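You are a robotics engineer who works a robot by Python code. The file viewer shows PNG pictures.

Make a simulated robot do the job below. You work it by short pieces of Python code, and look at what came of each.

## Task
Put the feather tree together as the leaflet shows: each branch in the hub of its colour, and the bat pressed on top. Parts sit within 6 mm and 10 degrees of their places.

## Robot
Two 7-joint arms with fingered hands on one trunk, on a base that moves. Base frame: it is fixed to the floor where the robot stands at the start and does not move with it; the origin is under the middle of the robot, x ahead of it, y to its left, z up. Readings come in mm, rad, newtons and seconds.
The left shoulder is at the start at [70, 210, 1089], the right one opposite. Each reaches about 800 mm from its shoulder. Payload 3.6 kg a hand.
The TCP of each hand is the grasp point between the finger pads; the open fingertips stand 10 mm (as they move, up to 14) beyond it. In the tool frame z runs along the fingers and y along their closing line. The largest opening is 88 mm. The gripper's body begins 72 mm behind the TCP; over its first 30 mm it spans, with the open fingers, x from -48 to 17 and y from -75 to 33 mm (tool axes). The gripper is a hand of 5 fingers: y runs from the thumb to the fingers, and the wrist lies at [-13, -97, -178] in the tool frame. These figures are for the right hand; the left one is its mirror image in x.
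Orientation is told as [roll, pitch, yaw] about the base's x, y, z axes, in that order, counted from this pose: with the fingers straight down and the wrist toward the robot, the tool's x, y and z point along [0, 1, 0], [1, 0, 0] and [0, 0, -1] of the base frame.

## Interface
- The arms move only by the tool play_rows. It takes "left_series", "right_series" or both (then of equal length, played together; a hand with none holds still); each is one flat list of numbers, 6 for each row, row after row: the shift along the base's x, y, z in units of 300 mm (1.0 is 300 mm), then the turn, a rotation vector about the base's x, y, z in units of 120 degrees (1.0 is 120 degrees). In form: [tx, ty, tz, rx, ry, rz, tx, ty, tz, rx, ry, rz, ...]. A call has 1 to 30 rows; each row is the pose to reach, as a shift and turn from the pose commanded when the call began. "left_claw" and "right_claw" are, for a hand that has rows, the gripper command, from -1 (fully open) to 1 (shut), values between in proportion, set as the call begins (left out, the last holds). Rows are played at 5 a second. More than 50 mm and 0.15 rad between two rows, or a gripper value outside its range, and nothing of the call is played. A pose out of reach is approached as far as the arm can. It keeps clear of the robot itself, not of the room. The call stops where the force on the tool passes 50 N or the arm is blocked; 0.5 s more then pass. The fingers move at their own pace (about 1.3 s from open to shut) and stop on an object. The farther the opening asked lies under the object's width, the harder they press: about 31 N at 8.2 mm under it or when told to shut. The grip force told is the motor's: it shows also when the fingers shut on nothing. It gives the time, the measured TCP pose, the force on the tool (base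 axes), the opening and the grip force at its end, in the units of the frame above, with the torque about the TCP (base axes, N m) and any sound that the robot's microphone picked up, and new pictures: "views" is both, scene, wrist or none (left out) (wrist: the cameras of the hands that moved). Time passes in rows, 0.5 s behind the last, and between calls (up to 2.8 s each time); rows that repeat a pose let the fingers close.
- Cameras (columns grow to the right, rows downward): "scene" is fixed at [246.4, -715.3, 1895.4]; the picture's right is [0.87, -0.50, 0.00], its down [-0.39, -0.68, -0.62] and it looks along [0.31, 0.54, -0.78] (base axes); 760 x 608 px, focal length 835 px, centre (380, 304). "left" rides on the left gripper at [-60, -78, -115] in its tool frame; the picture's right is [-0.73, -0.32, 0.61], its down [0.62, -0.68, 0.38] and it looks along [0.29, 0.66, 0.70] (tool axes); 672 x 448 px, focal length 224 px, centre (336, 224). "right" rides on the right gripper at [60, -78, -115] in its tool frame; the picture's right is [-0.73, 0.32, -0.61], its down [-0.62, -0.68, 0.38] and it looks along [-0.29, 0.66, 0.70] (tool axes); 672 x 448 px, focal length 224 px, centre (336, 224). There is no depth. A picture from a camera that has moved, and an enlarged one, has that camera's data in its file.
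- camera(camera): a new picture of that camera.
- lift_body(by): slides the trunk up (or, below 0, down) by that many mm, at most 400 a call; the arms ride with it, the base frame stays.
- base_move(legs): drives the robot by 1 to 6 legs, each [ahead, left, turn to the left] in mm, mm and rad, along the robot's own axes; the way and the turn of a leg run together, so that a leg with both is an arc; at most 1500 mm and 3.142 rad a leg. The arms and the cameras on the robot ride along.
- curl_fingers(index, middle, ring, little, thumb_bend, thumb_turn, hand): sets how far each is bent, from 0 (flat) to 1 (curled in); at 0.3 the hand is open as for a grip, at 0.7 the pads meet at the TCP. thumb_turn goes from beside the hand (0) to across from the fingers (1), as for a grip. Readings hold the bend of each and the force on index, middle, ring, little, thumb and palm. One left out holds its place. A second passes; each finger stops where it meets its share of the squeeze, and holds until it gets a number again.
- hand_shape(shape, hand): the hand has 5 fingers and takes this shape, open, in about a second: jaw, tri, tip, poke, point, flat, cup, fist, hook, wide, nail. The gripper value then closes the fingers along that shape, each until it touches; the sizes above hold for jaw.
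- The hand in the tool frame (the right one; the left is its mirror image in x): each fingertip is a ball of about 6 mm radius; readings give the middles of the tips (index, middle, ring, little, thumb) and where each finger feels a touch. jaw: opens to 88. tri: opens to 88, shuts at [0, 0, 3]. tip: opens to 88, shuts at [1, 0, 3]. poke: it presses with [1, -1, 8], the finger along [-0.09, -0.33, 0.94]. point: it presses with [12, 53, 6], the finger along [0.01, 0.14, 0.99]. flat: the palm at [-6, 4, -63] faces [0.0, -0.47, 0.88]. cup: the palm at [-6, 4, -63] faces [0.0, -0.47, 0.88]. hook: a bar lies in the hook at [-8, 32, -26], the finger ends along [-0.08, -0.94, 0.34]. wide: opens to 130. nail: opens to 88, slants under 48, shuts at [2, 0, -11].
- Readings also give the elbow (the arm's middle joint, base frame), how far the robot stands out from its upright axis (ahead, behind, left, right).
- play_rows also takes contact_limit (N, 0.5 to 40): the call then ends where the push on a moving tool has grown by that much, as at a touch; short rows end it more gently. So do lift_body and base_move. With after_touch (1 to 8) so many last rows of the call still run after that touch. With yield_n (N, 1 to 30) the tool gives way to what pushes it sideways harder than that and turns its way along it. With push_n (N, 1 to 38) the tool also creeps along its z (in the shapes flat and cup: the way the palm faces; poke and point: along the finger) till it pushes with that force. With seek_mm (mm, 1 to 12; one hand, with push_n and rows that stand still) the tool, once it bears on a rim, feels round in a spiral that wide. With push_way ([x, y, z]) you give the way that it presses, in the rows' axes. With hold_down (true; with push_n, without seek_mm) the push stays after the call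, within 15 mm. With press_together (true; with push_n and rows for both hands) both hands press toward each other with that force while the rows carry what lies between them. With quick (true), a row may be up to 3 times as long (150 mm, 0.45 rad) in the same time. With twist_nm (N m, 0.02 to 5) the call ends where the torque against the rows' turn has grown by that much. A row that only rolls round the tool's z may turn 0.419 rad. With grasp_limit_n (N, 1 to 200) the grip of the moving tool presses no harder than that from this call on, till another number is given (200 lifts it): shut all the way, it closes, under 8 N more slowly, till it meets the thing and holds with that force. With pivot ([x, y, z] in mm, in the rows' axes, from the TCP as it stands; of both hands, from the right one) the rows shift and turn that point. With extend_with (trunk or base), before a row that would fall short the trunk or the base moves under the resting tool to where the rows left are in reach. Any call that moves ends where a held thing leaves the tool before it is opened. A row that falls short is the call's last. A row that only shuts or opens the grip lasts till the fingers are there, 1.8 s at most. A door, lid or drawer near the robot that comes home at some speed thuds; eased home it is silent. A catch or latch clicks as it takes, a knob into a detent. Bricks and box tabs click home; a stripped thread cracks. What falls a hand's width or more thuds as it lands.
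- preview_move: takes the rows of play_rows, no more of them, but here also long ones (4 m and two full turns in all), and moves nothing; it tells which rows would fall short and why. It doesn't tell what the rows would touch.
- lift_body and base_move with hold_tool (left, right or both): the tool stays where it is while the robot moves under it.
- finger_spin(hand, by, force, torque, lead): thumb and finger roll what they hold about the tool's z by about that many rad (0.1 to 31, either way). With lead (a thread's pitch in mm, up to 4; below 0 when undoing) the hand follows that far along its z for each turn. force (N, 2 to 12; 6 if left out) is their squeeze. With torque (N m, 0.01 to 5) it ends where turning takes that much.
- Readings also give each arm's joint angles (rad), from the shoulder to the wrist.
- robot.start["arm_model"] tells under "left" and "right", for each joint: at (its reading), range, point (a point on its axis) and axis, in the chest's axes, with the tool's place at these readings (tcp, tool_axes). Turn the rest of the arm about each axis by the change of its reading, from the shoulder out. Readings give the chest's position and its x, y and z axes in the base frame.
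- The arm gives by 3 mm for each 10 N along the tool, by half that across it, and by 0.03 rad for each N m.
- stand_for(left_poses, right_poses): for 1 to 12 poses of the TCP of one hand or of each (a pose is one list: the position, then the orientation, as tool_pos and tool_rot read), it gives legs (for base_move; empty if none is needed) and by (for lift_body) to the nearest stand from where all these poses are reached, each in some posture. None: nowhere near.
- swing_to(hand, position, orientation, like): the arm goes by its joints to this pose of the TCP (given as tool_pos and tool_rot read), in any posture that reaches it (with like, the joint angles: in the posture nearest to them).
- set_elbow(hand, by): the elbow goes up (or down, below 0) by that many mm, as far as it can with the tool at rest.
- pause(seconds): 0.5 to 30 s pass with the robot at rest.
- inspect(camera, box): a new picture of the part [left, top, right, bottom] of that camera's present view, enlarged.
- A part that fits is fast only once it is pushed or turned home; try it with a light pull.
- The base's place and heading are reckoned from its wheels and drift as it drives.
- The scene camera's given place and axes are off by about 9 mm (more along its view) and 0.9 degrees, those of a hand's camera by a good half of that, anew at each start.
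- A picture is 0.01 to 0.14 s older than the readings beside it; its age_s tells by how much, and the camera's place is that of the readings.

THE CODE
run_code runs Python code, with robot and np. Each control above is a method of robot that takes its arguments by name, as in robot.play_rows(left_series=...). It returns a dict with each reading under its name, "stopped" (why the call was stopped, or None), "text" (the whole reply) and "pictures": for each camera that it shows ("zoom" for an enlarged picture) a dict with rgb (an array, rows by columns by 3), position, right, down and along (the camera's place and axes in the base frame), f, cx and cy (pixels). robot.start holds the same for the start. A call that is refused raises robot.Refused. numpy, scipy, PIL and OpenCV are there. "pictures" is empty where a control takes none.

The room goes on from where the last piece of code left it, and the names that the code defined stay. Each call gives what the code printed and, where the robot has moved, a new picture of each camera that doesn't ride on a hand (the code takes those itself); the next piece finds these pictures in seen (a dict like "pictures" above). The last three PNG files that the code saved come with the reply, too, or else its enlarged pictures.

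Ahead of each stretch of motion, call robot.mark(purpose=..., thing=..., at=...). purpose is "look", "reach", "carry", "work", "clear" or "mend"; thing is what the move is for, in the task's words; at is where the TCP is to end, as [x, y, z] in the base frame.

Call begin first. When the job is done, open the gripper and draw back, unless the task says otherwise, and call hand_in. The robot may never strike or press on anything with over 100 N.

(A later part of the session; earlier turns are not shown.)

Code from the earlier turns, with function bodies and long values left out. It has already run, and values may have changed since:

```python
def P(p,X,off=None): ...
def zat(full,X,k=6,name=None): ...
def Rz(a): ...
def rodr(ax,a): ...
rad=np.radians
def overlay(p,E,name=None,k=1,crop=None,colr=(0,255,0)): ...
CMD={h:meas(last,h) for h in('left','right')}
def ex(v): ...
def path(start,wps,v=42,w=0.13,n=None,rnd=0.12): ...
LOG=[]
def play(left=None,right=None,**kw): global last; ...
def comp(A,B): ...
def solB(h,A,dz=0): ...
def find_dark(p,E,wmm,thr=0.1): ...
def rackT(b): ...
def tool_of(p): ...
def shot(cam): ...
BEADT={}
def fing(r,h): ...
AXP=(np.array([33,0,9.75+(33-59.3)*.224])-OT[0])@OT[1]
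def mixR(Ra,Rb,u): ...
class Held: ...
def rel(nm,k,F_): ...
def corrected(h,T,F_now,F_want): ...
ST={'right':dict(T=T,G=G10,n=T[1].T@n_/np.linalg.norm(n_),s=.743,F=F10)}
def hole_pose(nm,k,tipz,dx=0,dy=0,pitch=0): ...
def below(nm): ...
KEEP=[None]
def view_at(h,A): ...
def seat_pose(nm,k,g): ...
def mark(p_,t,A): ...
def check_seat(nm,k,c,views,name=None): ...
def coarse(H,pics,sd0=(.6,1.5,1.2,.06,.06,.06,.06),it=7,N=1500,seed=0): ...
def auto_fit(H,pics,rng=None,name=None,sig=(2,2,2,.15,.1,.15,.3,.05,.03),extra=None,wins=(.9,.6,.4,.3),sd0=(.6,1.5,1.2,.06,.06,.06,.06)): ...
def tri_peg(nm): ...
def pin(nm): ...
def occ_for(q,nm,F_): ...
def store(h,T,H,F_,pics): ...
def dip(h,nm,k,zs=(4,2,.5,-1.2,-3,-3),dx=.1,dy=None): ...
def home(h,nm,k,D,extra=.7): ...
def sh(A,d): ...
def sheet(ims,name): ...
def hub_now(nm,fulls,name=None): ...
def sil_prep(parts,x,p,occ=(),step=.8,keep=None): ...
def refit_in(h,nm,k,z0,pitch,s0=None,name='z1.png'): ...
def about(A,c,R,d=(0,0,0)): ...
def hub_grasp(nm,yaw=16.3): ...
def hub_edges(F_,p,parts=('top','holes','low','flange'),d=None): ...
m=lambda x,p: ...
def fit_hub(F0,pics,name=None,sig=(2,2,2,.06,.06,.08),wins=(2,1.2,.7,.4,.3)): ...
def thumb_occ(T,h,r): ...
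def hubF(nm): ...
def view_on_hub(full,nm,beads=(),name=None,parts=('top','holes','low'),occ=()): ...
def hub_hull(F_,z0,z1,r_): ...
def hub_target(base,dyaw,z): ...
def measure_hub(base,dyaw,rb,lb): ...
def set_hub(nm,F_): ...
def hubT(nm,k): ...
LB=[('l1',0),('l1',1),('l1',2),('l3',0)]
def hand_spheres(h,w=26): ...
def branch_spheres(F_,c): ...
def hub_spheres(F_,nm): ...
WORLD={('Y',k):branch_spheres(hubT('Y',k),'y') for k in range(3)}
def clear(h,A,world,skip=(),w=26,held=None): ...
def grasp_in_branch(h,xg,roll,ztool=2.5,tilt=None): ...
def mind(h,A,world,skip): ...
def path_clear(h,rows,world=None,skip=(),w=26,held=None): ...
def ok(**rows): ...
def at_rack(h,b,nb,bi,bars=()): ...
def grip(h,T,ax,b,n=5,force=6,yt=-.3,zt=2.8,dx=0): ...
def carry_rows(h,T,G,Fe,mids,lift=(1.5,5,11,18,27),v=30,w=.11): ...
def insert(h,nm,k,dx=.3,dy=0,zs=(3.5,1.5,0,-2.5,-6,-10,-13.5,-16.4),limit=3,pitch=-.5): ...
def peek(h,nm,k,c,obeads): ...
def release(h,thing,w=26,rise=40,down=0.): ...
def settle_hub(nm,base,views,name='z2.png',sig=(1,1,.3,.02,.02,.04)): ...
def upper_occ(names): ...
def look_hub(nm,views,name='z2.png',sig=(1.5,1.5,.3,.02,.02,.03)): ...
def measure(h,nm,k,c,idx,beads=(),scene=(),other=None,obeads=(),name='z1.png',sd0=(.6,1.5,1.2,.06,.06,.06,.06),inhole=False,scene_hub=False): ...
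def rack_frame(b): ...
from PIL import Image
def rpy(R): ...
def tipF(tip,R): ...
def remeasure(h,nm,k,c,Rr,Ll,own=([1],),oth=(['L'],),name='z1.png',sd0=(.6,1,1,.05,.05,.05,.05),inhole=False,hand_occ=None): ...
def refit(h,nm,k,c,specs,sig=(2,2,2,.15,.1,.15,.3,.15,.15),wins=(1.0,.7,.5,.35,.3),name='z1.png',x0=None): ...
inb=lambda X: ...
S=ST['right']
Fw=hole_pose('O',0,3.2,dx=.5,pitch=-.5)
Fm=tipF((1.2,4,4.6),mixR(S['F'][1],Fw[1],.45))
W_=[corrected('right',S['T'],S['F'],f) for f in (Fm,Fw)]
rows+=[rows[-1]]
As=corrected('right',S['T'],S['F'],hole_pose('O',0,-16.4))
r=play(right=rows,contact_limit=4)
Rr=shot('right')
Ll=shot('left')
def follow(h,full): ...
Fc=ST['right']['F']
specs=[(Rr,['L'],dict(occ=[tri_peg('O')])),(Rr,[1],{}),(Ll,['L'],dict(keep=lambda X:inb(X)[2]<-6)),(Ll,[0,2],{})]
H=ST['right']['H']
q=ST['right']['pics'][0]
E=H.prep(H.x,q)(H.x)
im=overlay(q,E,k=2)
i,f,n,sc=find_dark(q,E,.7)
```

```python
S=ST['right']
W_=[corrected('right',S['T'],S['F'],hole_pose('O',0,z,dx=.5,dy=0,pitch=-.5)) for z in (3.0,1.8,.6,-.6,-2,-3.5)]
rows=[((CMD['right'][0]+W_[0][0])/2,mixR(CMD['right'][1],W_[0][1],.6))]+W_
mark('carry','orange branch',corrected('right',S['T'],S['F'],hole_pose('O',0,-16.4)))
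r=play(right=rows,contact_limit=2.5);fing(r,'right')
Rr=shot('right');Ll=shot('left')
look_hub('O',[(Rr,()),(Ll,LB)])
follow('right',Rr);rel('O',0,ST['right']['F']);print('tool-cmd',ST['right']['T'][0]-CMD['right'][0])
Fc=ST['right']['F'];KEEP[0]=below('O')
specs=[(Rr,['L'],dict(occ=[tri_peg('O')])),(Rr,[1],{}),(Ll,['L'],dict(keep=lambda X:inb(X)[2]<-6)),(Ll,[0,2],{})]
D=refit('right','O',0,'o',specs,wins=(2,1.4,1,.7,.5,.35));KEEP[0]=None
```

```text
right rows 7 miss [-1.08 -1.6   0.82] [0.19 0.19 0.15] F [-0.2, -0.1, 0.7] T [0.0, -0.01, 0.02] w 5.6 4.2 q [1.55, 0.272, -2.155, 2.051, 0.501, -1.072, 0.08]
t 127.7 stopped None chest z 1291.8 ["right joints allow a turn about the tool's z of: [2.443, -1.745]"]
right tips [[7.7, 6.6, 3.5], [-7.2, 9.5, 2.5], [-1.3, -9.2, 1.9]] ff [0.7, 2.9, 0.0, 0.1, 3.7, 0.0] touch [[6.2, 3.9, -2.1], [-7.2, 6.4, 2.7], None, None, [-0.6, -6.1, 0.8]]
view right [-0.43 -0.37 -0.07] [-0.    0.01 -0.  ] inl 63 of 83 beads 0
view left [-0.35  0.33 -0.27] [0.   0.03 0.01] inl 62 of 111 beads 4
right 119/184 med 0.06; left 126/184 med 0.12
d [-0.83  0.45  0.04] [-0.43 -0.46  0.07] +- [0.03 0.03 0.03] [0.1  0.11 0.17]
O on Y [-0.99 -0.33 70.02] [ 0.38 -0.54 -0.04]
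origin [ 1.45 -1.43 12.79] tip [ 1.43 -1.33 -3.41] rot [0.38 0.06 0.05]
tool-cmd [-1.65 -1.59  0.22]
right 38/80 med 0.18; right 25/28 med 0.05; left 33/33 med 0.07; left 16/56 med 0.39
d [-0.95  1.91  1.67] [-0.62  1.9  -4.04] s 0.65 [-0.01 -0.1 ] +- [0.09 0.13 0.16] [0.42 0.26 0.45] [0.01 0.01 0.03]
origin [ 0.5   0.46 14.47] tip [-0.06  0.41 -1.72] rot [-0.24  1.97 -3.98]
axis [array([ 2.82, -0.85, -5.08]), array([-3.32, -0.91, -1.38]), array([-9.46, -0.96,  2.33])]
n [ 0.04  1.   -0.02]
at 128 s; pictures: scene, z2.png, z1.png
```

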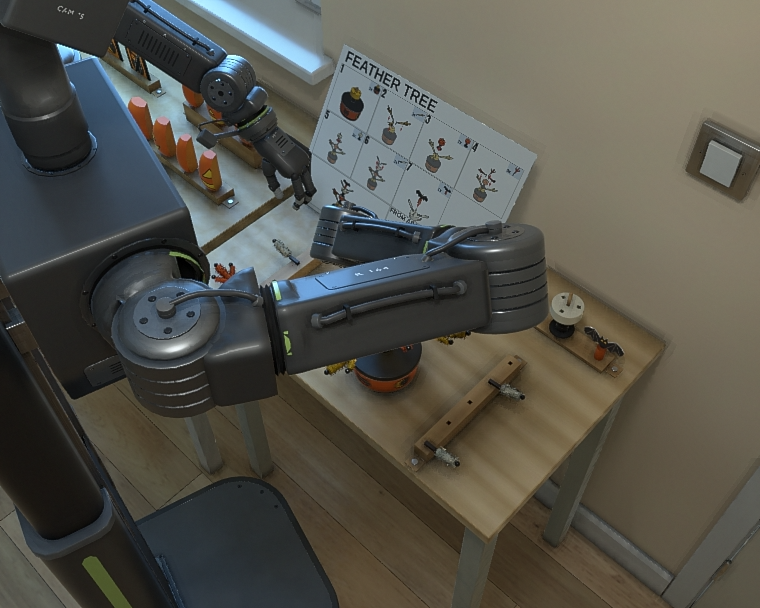

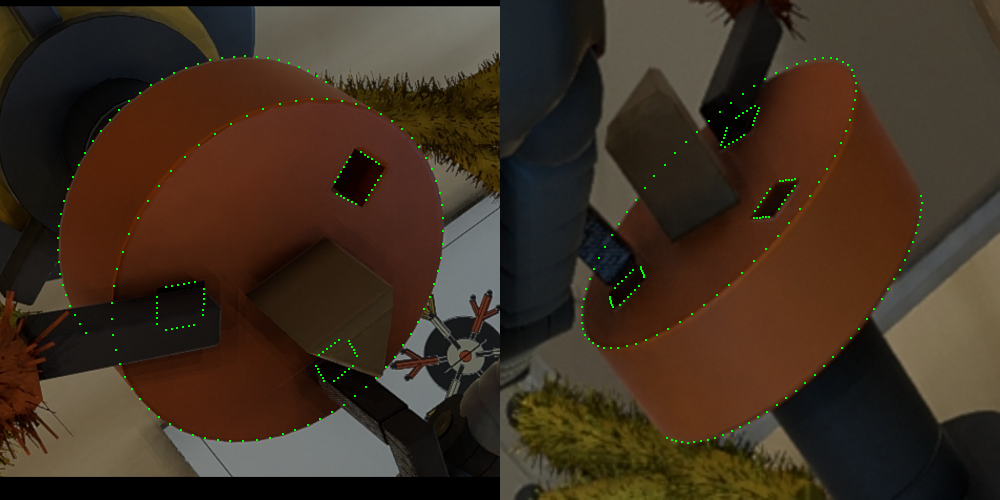

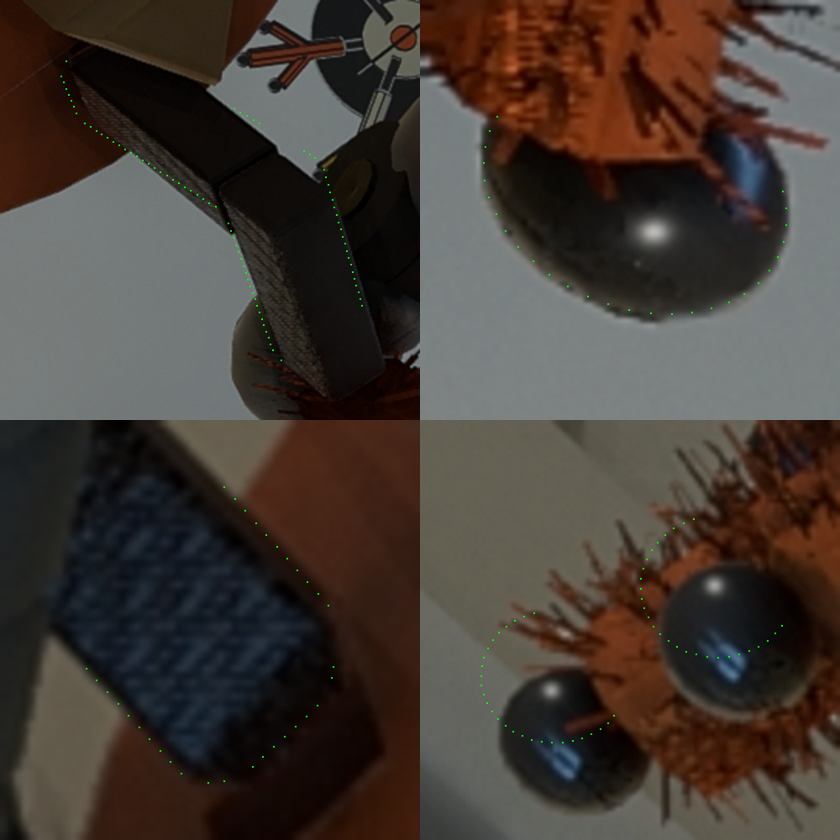

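```python
def refit2(h,nm,k,c,specs,sd0=(.6,1,1,.06,.06,.06,.04),name='z1.png'):
    S=ST[h];T=S['T'];F0=S['F'];H=Held(F0,c,T[1]@S['n'],S['s']);pics=[]
    for f_,u,kw in specs:
        q=zat(f_,F0[0]+F0[1]@([5,0,-4] if u[0] in('L','bar') else BEADT[c][u].mean(0)));q['use']=list(u);q.update(kw);pics.append(q)
    F_=auto_fit(H,pics,name=name,sd0=sd0,sig=(2,2,2,.15,.1,.15,.3,.05,.05));D=rel(nm,k,F_);store(h,T,H,F_,pics);print('n',ST[h]['n']);return D
ST['right']=dict(S);follow('right',Rr);ST['right']['n']=np.array([-.04,1,-.08]);ST['right']['s']=.725
print(ST['right']['G'][0])
Fc=ST['right']['F'];ST['right']['F']=about(Fc,Fc[0]+Fc[1]@AXP,rodr(Fc[1][:,1],rad(3.5)));rel('O',0,ST['right']['F'])
D=refit2('right','O',0,'o',specs)
```

```text
[ 26.97  -0.26 -15.07]
origin [ 0.93 -1.45 14.79] tip [-0.08 -1.34 -1.38] rot [0.38 3.56 0.06]
coarse [-0.31  0.47 -0.5 ] [ 3.55 -0.17  0.66] 0.06 score 0.78
right 38/71 med 0.16; right 25/28 med 0.10; left 24/39 med 0.13; left 25/56 med 0.21
d [-0.64  1.2  -0.03] [4.05 0.19 0.7 ] s 0.82 [-0.02  0.04] +- [0.07 0.13 0.12] [0.3  0.18 0.29] [0.01 0.02 0.03]
origin [ 0.28 -0.25 14.8 ] tip [-0.78  1.   -1.32] rot [4.45 3.74 0.64]
axis [array([ 2.89,  0.05, -5.16]), array([-3.27,  0.49, -1.51]), array([-9.43,  0.93,  2.13])]
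n [-0.06  0.99 -0.12]
at 128 s; pictures: z1.png
```

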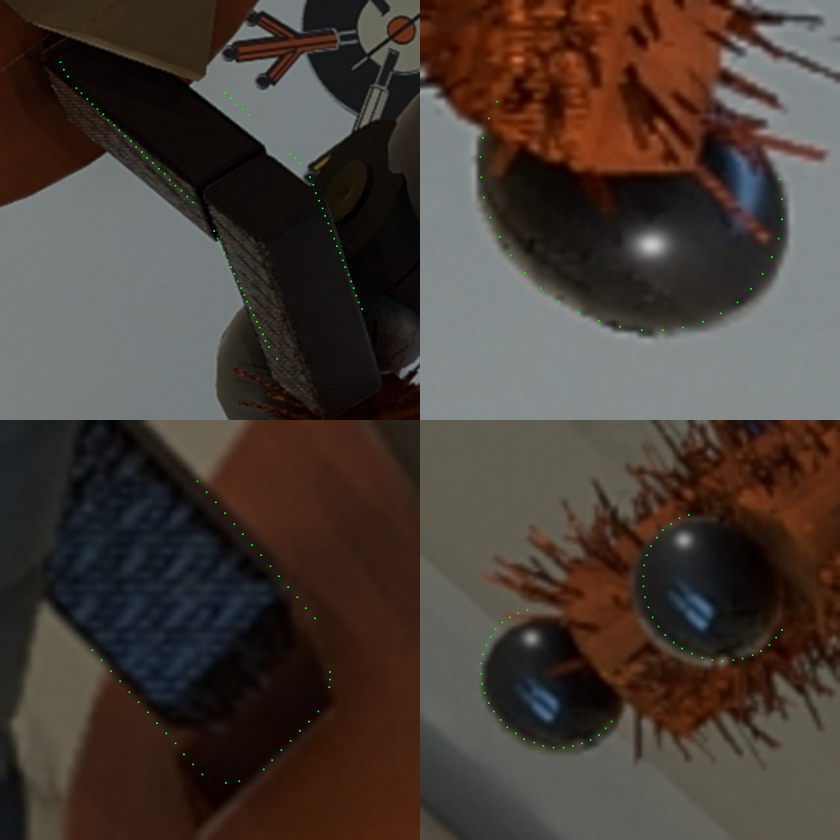

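```python
ST['right']=dict(S);follow('right',Rr);T=ST['right']['T'];Fc=ST['right']['F'];print(ST['right']['n'],ST['right']['s'])
F1=about(Fc,Fc[0]+Fc[1]@AXP,rodr(T[1][:,1]*np.sign(T[1][:,1]@Fc[1][:,1]),rad(4)))
H=Held(F1,'o',T[1]@ST['right']['n'],.725);pics=[]
inb1=lambda X:(X-F1[0])@F1[1]
for f_,u,kw in [(Rr,['L'],dict(occ=[tri_peg('O')],keep=lambda X:inb1(X)[2]>-11)),(Rr,[1],{}),(Ll,['L'],dict(keep=lambda X:-14<inb1(X)[2]<-7)),(Ll,[0,2],{})]:
    q=zat(f_,F1[0]+F1[1]@([5,0,-4] if u[0] in('L','bar') else BEADT['o'][u].mean(0)));q['use']=list(u);q.update(kw);pics.append(q)
res=[]
for seed in range(4):
    x0=coarse(H,pics,(.6,1,1,.06,.06,.06,.015),it=9,N=2500,seed=seed)
    F_=H.fit(pics,x0,sig=(2,2,2,.15,.1,.15,.02,.04,.04),wins=(.9,.6,.4,.3));rel('O',0,F_);res.append(H.x.copy())
F_=H.fit(pics,res[0],sig=(2,2,2,.15,.1,.15,.02,.04,.04),wins=(.4,.3),name='z1.png')
```

```text
[-0.04  1.   -0.09] 0.7251111698672829
coarse [-0.06  1.04  0.87] [ 0.57  2.11 -0.13] -0.01 score 0.83
right 36/70 med 0.08; right 27/28 med 0.07; left 31/32 med 0.10; left 48/56 med 0.04
d [-0.28  0.42  2.14] [0.89 2.51 0.81] s 0.735 [0.03 0.02] +- [0.07 0.09 0.1 ] [0.26 0.11 0.29] [0.01 0.01 0.02]
origin [ 0.84  0.29 16.84] tip [-0.8   0.87  0.74] rot [ 1.99  5.83 -1.33]
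coarse [-0.07  1.05  0.86] [ 0.61  2.1  -0.11] -0.01 score 0.83
right 36/70 med 0.08; right 27/28 med 0.07; left 31/32 med 0.10; left 48/56 med 0.04
d [-0.28  0.42  2.14] [0.89 2.51 0.81] s 0.735 [0.03 0.02] +- [0.07 0.09 0.1 ] [0.26 0.11 0.29] [0.01 0.01 0.02]
origin [ 0.84  0.29 16.84] tip [-0.8   0.87  0.74] rot [ 1.99  5.83 -1.32]
coarse [ 0.26 -0.3   0.29] [-0.42  1.54  0.76] -0.02 score 0.85
right 51/67 med 0.06; right 23/28 med 0.04; left 26/34 med 0.11; left 45/56 med 0.06
d [-0.08 -0.72  1.61] [0.07 1.92 0.81] s 0.719 [-0.03  0.02] +- [0.06 0.09 0.12] [0.27 0.13 0.29] [0.01 0.01 0.02]
origin [ 0.96 -0.85 16.28] tip [-0.52 -0.51  0.15] rot [ 1.17  5.26 -1.31]
coarse [-0.06  1.05  0.87] [ 0.66  2.11 -0.1 ] -0.01 score 0.83
right 36/70 med 0.08; right 27/28 med 0.07; left 31/32 med 0.10; left 48/56 med 0.04
d [-0.28  0.42  2.14] [0.89 2.51 0.81] s 0.735 [0.03 0.02] +- [0.07 0.09 0.1 ] [0.26 0.11 0.29] [0.01 0.01 0.02]
origin [ 0.84  0.29 16.84] tip [-0.8   0.87  0.74] rot [ 1.99  5.83 -1.32]
right 37/70 med 0.08; right 27/28 med 0.07; left 30/32 med 0.09; left 48/56 med 0.04
d [-0.29  0.42  2.14] [0.9  2.5  0.81] s 0.736 [0.03 0.02] +- [0.07 0.09 0.1 ] [0.26 0.11 0.29] [0.01 0.01 0.02]
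at 128 s; pictures: z1.png
```

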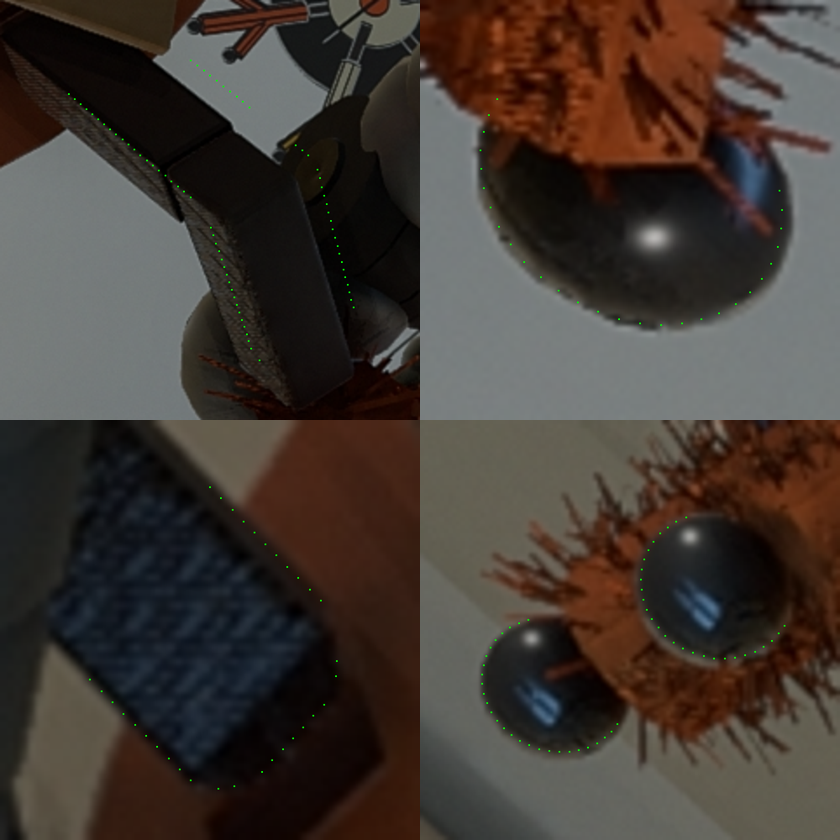

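```python
x0=res[2].copy();x0[1]-=.5
F_=H.fit(pics,x0,sig=(2,2,2,.15,.1,.15,.02,.04,.04),wins=(.7,.5,.4,.3),name='z1.png');rel('O',0,F_)
q=pics[0];q0=dict(q);q0.pop('keep');E=H.prep(H.x,q0)(H.x)
Hh=hubT('O',0);hole=Hh[0]+np.array([[a,b,0] for a in(-3.2,3.2) for b in np.linspace(-3.2,3.2,9)]+[[b,a,0] for a in(-3.2,3.2) for b in np.linspace(-3.2,3.2,9)])@Hh[1].T
im=overlay(q,np.r_[E[:,0],hole],k=2);Image.fromarray((255*(np.asarray(im)/255.)**.55).astype('uint8')).save('a.png')
```

```text
right 48/68 med 0.10; right 21/28 med 0.05; left 32/35 med 0.08; left 46/56 med 0.08
d [-0.14 -0.65  1.44] [0.4  1.78 0.98] s 0.728 [-0.03  0.03] +- [0.06 0.09 0.11] [0.29 0.13 0.27] [0.01 0.01 0.02]
origin [ 0.89 -0.78 16.11] tip [-0.54 -0.34 -0.02] rot [ 1.49  5.11 -1.15]
at 128 s; pictures: z1.png, a.png
```

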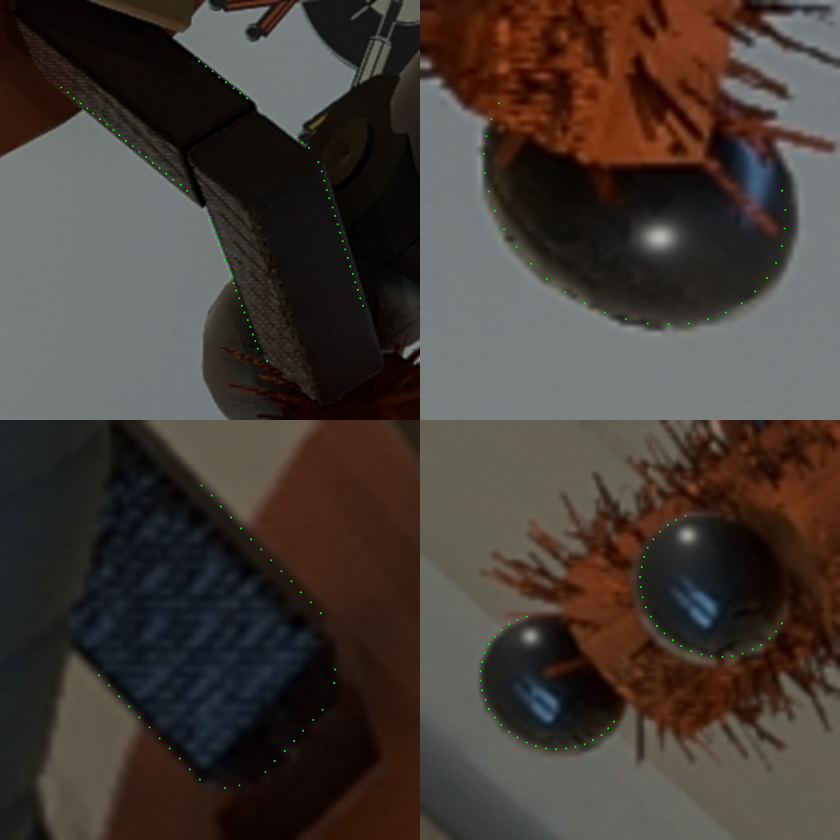

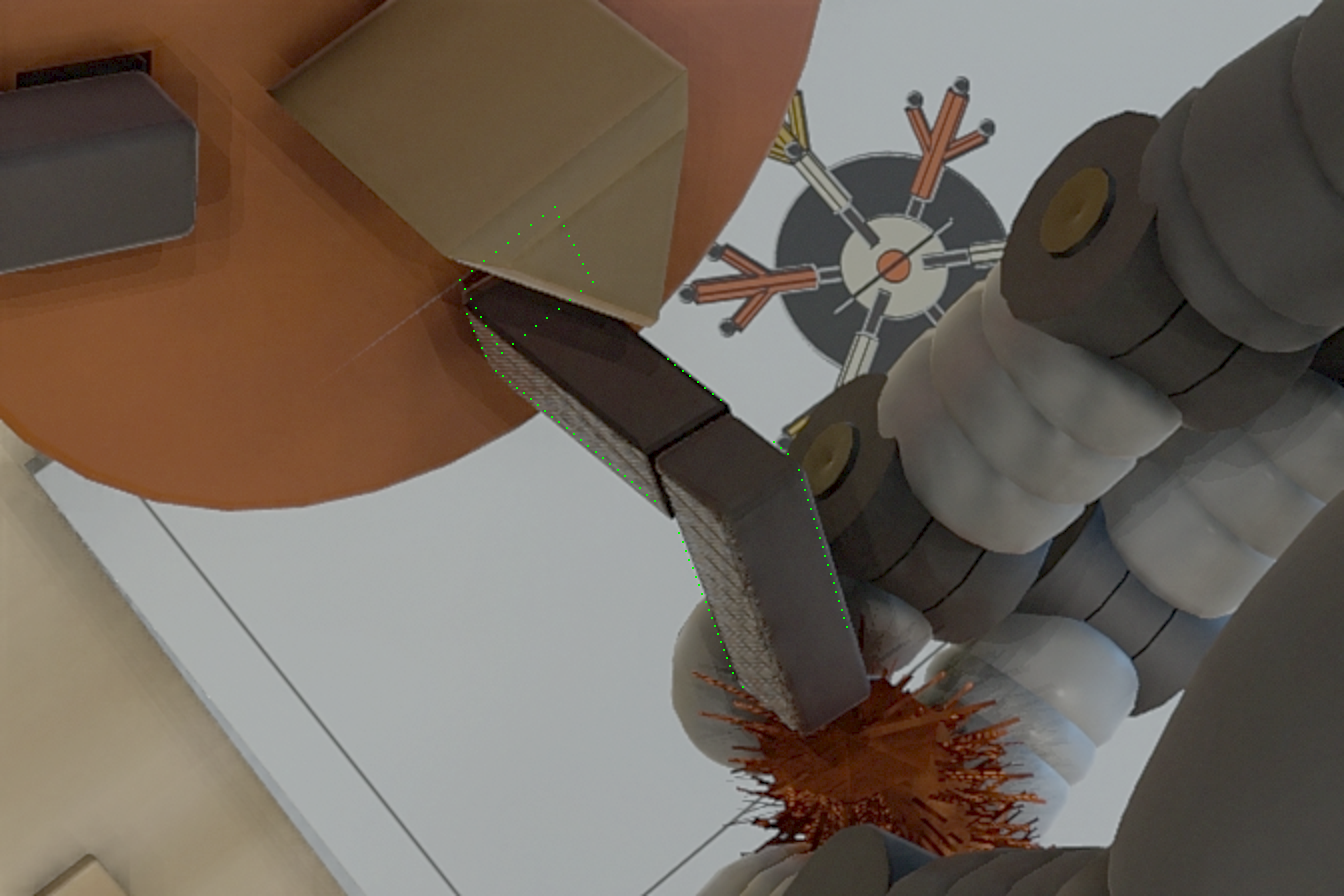

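```python
store('right',T,H,F_,pics);S1=dict(ST['right'])
Hh=hubT('O',0);off=T[0]-CMD['right'][0];ctip=Hh[0]-off   # the hole, in commanded coordinates
def nudge(h,Hh,c,dx,dy,dz,roll=0,pitch=0,yaw=0,base=None):
    return about(base or CMD[h],c,Hh[1]@ex(rad(np.array([roll,pitch,yaw],float)))@Hh[1].T,Hh[1]@[dx,dy,dz])
steps=[(.2,.3,0,-1.5),(.5,.8,0,-3),(.8,1.4,0,-4),(1.1,2.0,0,-4),(1.4,2.6,0,-4),(1.7,3.2,0,-4)]
rows=[nudge('right',Hh,ctip,*s) for s in steps]
mark('mend','orange branch',rows[-1])
r=play(right=rows,contact_limit=2.5);fing(r,'right')
Rr=shot('right');Ll=shot('left')
look_hub('O',[(Rr,()),(Ll,LB)],sig=(2.5,2.5,.3,.04,.04,.03))
follow('right',Rr);rel('O',0,ST['right']['F']);print('tool-cmd',ST['right']['T'][0]-CMD['right'][0])
def bright(p,k=1.5,g=.6):return Image.fromarray((255*(p['rgb']/255.)**g).astype('uint8')).resize((int(672*k),int(448*k)),Image.BICUBIC)
Hh=hubT('O',0);bright(zat(Rr,Hh[0]+[5,0,8])).save('a.png');bright(zat(Ll,Hh[0]+[25,0,8])).save('b.png')
```

```text
axis [array([ 2.13, -0.99, -4.62]), array([-3.92, -0.57, -0.79]), array([-9.96, -0.15,  3.05])]
right rows 6 miss [-3.34 -1.58  1.05] [0.14 0.3  0.15] F [-1.0, 0.7, 0.0] T [0.02, 0.02, 0.02] w 5.8 4.2 q [1.522, 0.236, -2.115, 2.026, 0.545, -1.159, 0.009]
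t 129.3 stopped None chest z 1289.1 ["right joints allow a turn about the tool's z of: [2.443, -1.571]"]
right tips [[6.7, 7.4, 4.2], [-7.2, 9.5, 2.5], [-1.3, -9.2, 1.9]] ff [0.7, 2.8, 0.0, 0.1, 3.6, 0.1] touch [[6.4, 5.3, -1.5], [-8.0, 6.2, 3.3], None, None, [-1.4, -5.9, 1.6]]
view right [ 0.34 -0.23  0.04] [ 0. -0. -0.] inl 66 of 81 beads 0
view left [-0.36  0.27 -0.17] [-0.    0.03  0.01] inl 55 of 109 beads 4
right 132/184 med 0.06; left 107/184 med 0.15
d [ 1.03  0.46 -0.13] [-0.18  0.88  1.32] +- [0.03 0.03 0.03] [0.1  0.11 0.17]
O on Y [ 0.04  0.13 69.9 ] [0.2  0.33 1.28]
origin [ 1.34  2.64 16.35] tip [0.13 1.99 0.21] rot [-2.4   4.25 -2.62]
tool-cmd [-1.7  -1.54  0.01]
at 129 s; pictures: scene, z2.png, a.png, b.png
```

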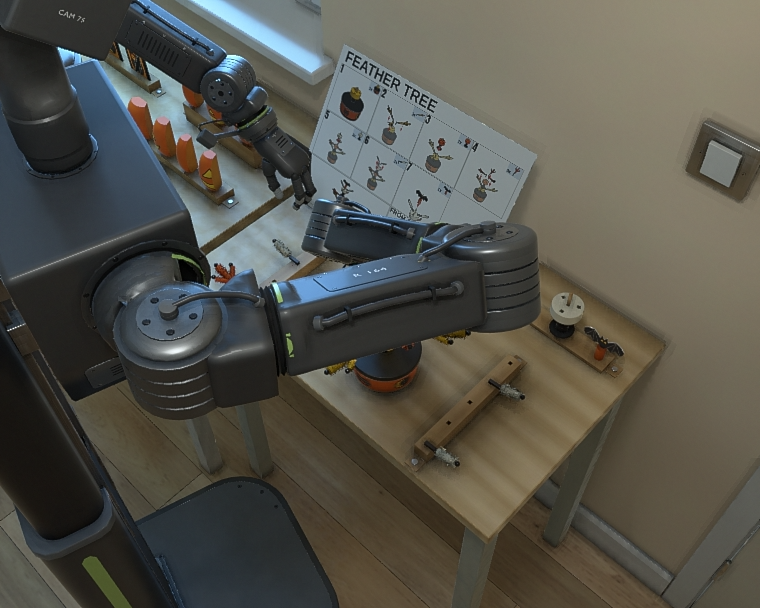

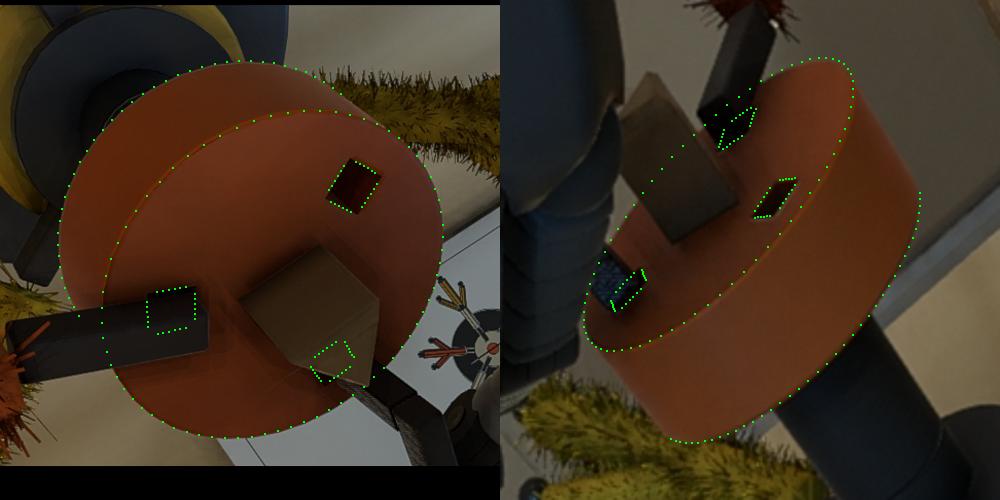

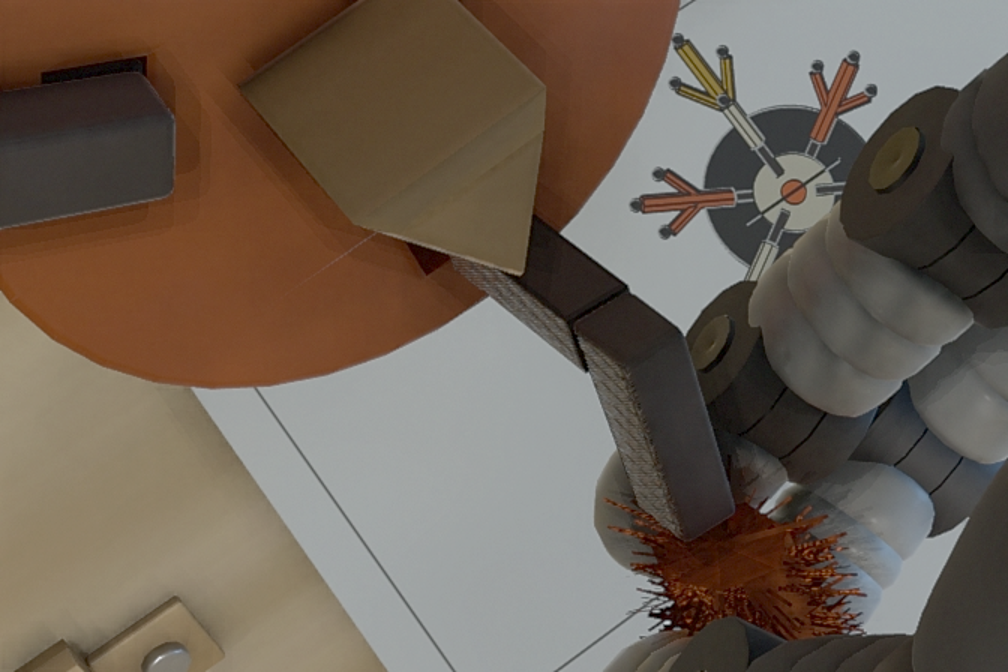

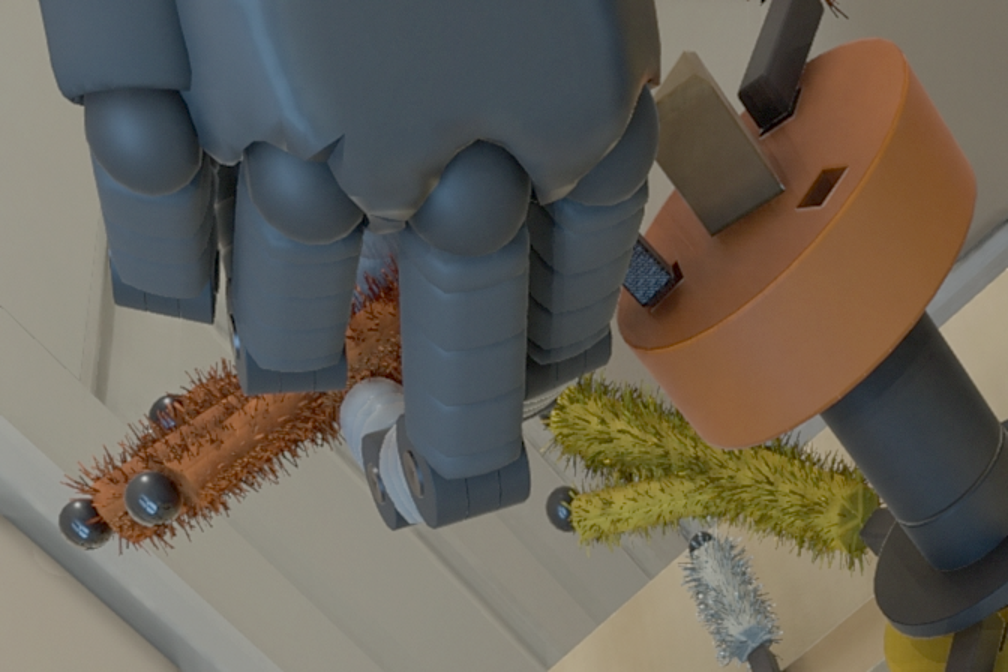

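```python
def fit_now(h,nm,k,c,specs,F1=None,seeds=3,sd0=(.6,1,1,.06,.06,.06,.015),name='z1.png',sig=(2,2,2,.15,.1,.15,.03,.04,.04)):
    S=ST[h];T=S['T'];F1=F1 or S['F'];H=Held(F1,c,T[1]@S['n'],S['s']);pics=[]
    for f_,u,kw in specs:
        q=zat(f_,F1[0]+F1[1]@([5,0,-4] if u[0] in('L','bar') else BEADT[c][u].mean(0)));q['use']=list(u);kw=dict(kw)
        if 'z' in kw:q['keep']=(lambda a,b:lambda X:a<((X-F1[0])@F1[1])[2]<b)(*kw.pop('z'))
        q.update(kw);pics.append(q)
    best=[]
    for seed in range(seeds):
        x0=coarse(H,pics,sd0,it=8,N=2000,seed=seed);F_=H.fit(pics,x0,sig=sig,wins=(.9,.6,.4,.3));rel(nm,k,F_);sc_=0
        for q in pics:
            E=H.prep(H.x,q)(H.x);i,f,n,sc=find_dark(q,E,.35);sc_+=(np.abs(((P(q,E[i,0])-f)*n).sum(1)/sc)<.25).sum()/len(E)
        best.append((sc_,H.x.copy()))
    x=max(best,key=lambda t:t[0])[1];print('scores',[round(b[0],2) for b in best]);F_=H.fit(pics,x,sig=sig,wins=(.4,.3),name=name);D=rel(nm,k,F_);store(h,T,H,F_,pics);return D
ST['right']['n']=np.array([-.04,1,-.08]);ST['right']['s']=.725
D=fit_now('right','O',0,'o',[(Rr,['L'],dict(occ=[tri_peg('O')])),(Rr,[1],{}),(Ll,['L'],dict(z=(-15,-9))),(Ll,[0,2],{})])
```

```text
coarse [-0.01  0.09 -0.12] [-0.61 -2.89 -1.73] -0.02 score 0.84
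right 59/79 med 0.05; right 21/28 med 0.07; left 15/23 med 0.03; left 41/56 med 0.09
d [ 0.42  0.9  -0.94] [-0.29 -1.92 -1.45] s 0.707 [-0.    0.05] +- [0.06 0.1  0.13] [0.33 0.15 0.36] [0.01 0.01 0.02]
origin [ 1.73  3.48 15.34] tip [ 1.06  2.72 -0.82] rot [-2.79  2.31 -4.01]
coarse [-0.03  0.09 -0.1 ] [-0.57 -2.87 -1.7 ] -0.02 score 0.84
right 59/79 med 0.05; right 21/28 med 0.07; left 15/23 med 0.03; left 41/56 med 0.09
d [ 0.42  0.9  -0.94] [-0.29 -1.92 -1.45] s 0.707 [-0.    0.05] +- [0.06 0.1  0.13] [0.33 0.15 0.36] [0.01 0.01 0.02]
origin [ 1.73  3.48 15.34] tip [ 1.06  2.72 -0.82] rot [-2.79  2.31 -4.01]
coarse [ 0.02  0.09 -0.13] [-0.64 -2.88 -1.75] -0.02 score 0.84
right 59/79 med 0.05; right 21/28 med 0.07; left 15/23 med 0.03; left 41/56 med 0.09
d [ 0.42  0.9  -0.94] [-0.29 -1.92 -1.44] s 0.707 [-0.    0.05] +- [0.06 0.1  0.13] [0.33 0.15 0.36] [0.01 0.01 0.02]
origin [ 1.73  3.48 15.34] tip [ 1.06  2.72 -0.82] rot [-2.79  2.31 -4.01]
scores [np.float64(3.19), np.float64(3.19), np.float64(3.19)]
right 59/79 med 0.05; right 21/28 med 0.07; left 15/23 med 0.03; left 41/56 med 0.09
d [ 0.42  0.9  -0.94] [-0.29 -1.92 -1.44] s 0.707 [-0.    0.05] +- [0.06 0.1  0.13] [0.33 0.15 0.36] [0.01 0.01 0.02]
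origin [ 1.73  3.48 15.35] tip [ 1.06  2.71 -0.82] rot [-2.79  2.31 -4.  ]
axis [array([ 2.01, -0.66, -4.64]), array([-4.1 , -0.52, -0.88]), array([-10.21,  -0.37,   2.88])]
at 129 s; pictures: z1.png
```

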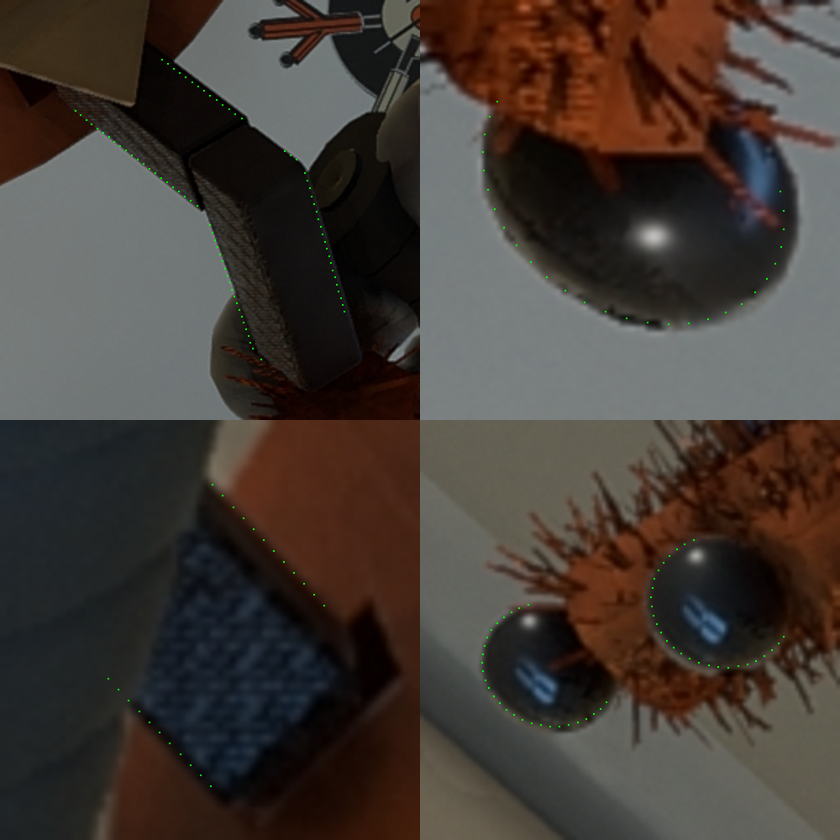

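```python
def tips(S,Hh):
    H=S['H'];F_,m,mi=H.maps(H.x);t=F_[0]+F_[1]@[0,0,-16.2];n=S['T'][1]@S['n'];print('phys',(t-Hh[0])@Hh[1],'drawn',(m(t)-Hh[0])@Hh[1],'n in branch',n@F_[1],'s',round(S['s'],3),'AXP in tool',(F_[0]+F_[1]@AXP-S['T'][0])@S['T'][1])
tips(ST['right'],hubT('O',0))
HhO=lambda d,yaw:comp(comp(comp(hubF('Y'),(np.zeros(3),Rz(np.pi))),(np.array(d),ex(rad(np.array(yaw))))),(np.array([17.03,0,0]),np.eye(3)))
tips(S1,HhO([-.99,-.33,70.02],[.38,-.54,-.04]))
for l in LOG[-6:]:print(l['clock'],l['right_force'],l['right_ft_torque'],l['right_finger forces'])
r=robot.pause(seconds=.5) if False else None
q=zat(Ll,hubT('O',0)[0]);Hh=hubT('O',0);hole=Hh[0]+np.array([[a,b,0] for a in(-3.2,3.2) for b in np.linspace(-3.2,3.2,9)]+[[b,a,0] for a in(-3.2,3.2) for b in np.linspace(-3.2,3.2,9)])@Hh[1].T
H=ST['right']['H'];im=overlay(q,np.r_[hole,H.parts(H.x)[1]],crop=1.2);Image.fromarray((255*(np.asarray(im)/255.)**.55).astype('uint8')).resize((900,900)).save('a.png')
```

```text
phys [ 1.06  2.71 -0.82] drawn [0.7  0.99 0.14] n in branch [ 0.13  0.89 -0.43] s 0.707 AXP in tool [-4.1  -0.52 -0.88]
phys [-0.54 -0.34 -0.02] drawn [-0.77 -2.03  0.81] n in branch [ 0.14  0.88 -0.45] s 0.728 AXP in tool [-3.92 -0.57 -0.79]
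119.5 [0.7, -0.7, -0.5] [0.01, 0.01, -0.03] [3.2, 2.4, 0.0, 0.0, 5.7, 0.0]
121.9 [0.6, -1.2, 0.8] [-0.03, 0.06, 0.0] [1.4, 2.3, 0.0, 0.0, 4.2, 0.0]
124.1 [-0.4, -0.6, 0.0] [-0.02, 0.03, 0.02] [1.5, 2.0, 0.0, 0.0, 3.4, 0.1]
125.9 [-1.3, 0.3, 1.1] [-0.03, 0.03, 0.01] [0.8, 2.2, 0.0, 0.0, 3.2, 0.0]
127.7 [-0.2, -0.1, 0.7] [0.0, -0.01, 0.02] [0.7, 2.9, 0.0, 0.1, 3.7, 0.0]
129.3 [-1.0, 0.7, 0.0] [0.02, 0.02, 0.02] [0.7, 2.8, 0.0, 0.1, 3.6, 0.1]
at 129 s; pictures: a.png
```

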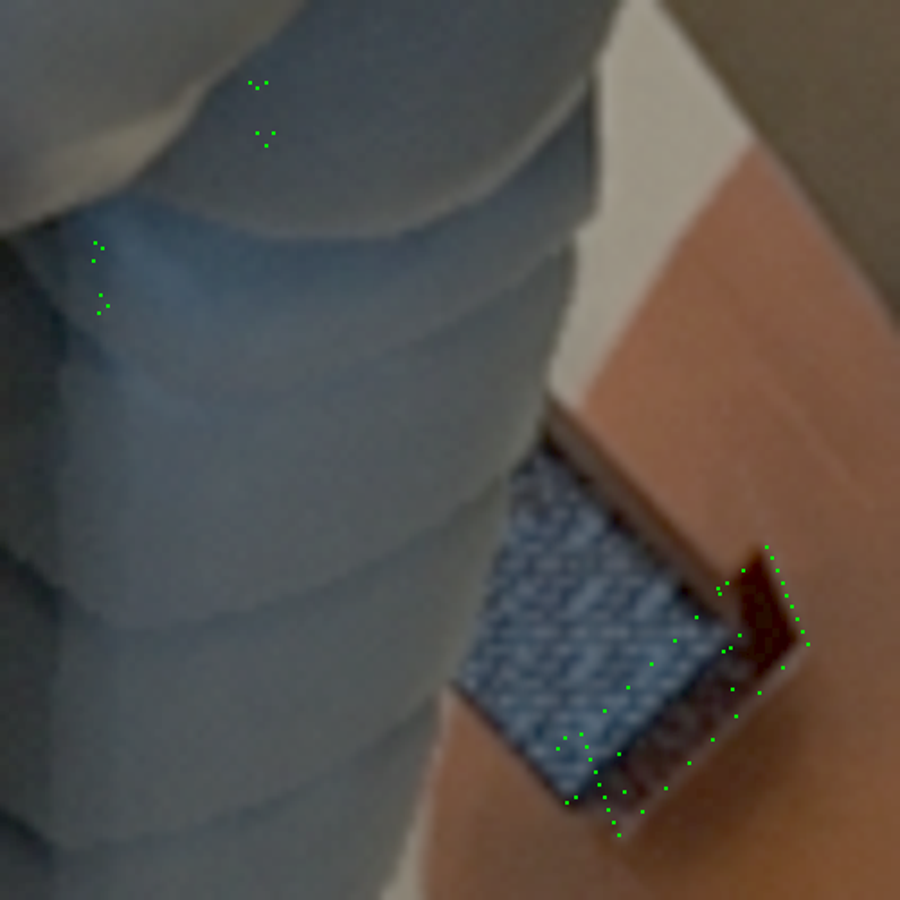

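```python
S2=dict(ST['right']);Hh2=hubT('O',0);ctip=Hh2[0]-(S2['T'][0]-CMD['right'][0])
steps=[(-.15,-.4,-.1),(-.3,-.8,-.5),(-.3,-.9,-1.2),(-.3,-.9,-1.9),(-.3,-.9,-2.6)]
rows=[nudge('right',Hh2,ctip,*s) for s in steps]
r=play(right=rows,contact_limit=2.5);fing(r,'right')
Rr=shot('right');Ll=shot('left')
look_hub('O',[(Rr,()),(Ll,LB)],sig=(2.5,2.5,.3,.04,.04,.03))
follow('right',Rr);rel('O',0,ST['right']['F']);print('tool-cmd',ST['right']['T'][0]-CMD['right'][0])
D=fit_now('right','O',0,'o',[(Rr,['L'],dict(occ=[tri_peg('O')],z=(-11,9))),(Rr,[1],{}),(Ll,['L'],dict(z=(-12.5,-9))),(Ll,[0,2],{})],seeds=2);tips(ST['right'],hubT('O',0))
Hh=hubT('O',0);sheet([bright(zat(Rr,Hh[0]+[5,0,8]),1).crop((112,0,560,448)),bright(zat(Ll,Hh[0]+[5,0,4]),1).crop((212,100,460,348)).resize((448,448))],'a.png')
```

```text
right rows 5 miss [-2.54 -1.63  1.15] [0.21 0.17 0.19] F [-0.4, -0.2, 0.0] T [0.0, -0.03, 0.01] w 4.6 4.7 q [1.517, 0.237, -2.121, 2.026, 0.534, -1.159, 0.012]
t 130.7 stopped None chest z 1289.1 ["right joints allow a turn about the tool's z of: [2.443, -1.571]"]
right tips [[7.0, 6.1, 3.7], [-7.2, 9.5, 2.5], [-1.3, -9.2, 1.9]] ff [1.1, 2.7, 0.0, 0.1, 3.9, 0.0] touch [[6.0, 5.8, -2.9], [-8.0, 6.3, 2.3], None, None, [-1.1, -4.6, 0.8]]
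view right [-0.48 -0.54 -0.04] [-0.01  0.02 -0.  ] inl 68 of 82 beads 0
view left [-0.38  0.31 -0.24] [0.   0.03 0.01] inl 58 of 107 beads 4
right 129/184 med 0.06; left 110/184 med 0.14
d [ 0.06 -0.14 -0.05] [0.08 0.17 0.18] +- [0.04 0.03 0.03] [0.1  0.11 0.17]
O on Y [ 0.1  -0.   69.85] [0.28 0.5  1.46]
origin [ 0.89  3.12 12.94] tip [ 0.27  2.35 -3.23] rot [-2.8   2.09 -4.15]
tool-cmd [-2.29 -1.27  0.14]
coarse [ 0.11 -0.45 -0.15] [-1.33 -0.54  0.21] -0.02 score 0.84
right 54/68 med 0.05; right 21/28 med 0.06; left 9/14 med 0.02; left 44/56 med 0.07
d [-0.01 -0.56  0.06] [-0.88 -0.07  0.33] s 0.691 [-0.01  0.  ] +- [0.07 0.09 0.13] [0.37 0.15 0.34] [0.01 0.01 0.02]
origin [ 0.84  2.56 13.03] tip [ 0.23  1.55 -3.13] rot [-3.68  2.06 -3.8 ]
coarse [ 0.11 -0.44 -0.17] [-1.23 -0.58  0.24] -0.02 score 0.85
right 54/68 med 0.05; right 21/28 med 0.06; left 9/14 med 0.02; left 44/56 med 0.07
d [-0.01 -0.56  0.06] [-0.88 -0.07  0.33] s 0.691 [-0.01  0.  ] +- [0.07 0.09 0.13] [0.37 0.15 0.34] [0.01 0.01 0.02]
origin [ 0.84  2.56 13.03] tip [ 0.23  1.55 -3.13] rot [-3.67  2.06 -3.8 ]
scores [np.float64(3.33), np.float64(3.33)]
right 54/68 med 0.05; right 21/28 med 0.06; left 9/14 med 0.02; left 44/56 med 0.07
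d [-0.01 -0.56  0.06] [-0.88 -0.07  0.33] s 0.691 [-0.01  0.  ] +- [0.07 0.09 0.13] [0.37 0.15 0.34] [0.01 0.01 0.02]
origin [ 0.84  2.56 13.03] tip [ 0.23  1.55 -3.13] rot [-3.67  2.06 -3.8 ]
axis [array([ 2.06, -0.96, -4.55]), array([-4.08, -0.76, -0.83]), array([-10.21,  -0.56,   2.88])]
phys [ 0.23  1.55 -3.13] drawn [-0.12 -0.23 -2.13] n in branch [ 0.13  0.9  -0.42] s 0.691 AXP in tool [-4.08 -0.76 -0.83]
at 131 s; pictures: scene, z2.png, z1.png, a.png
```

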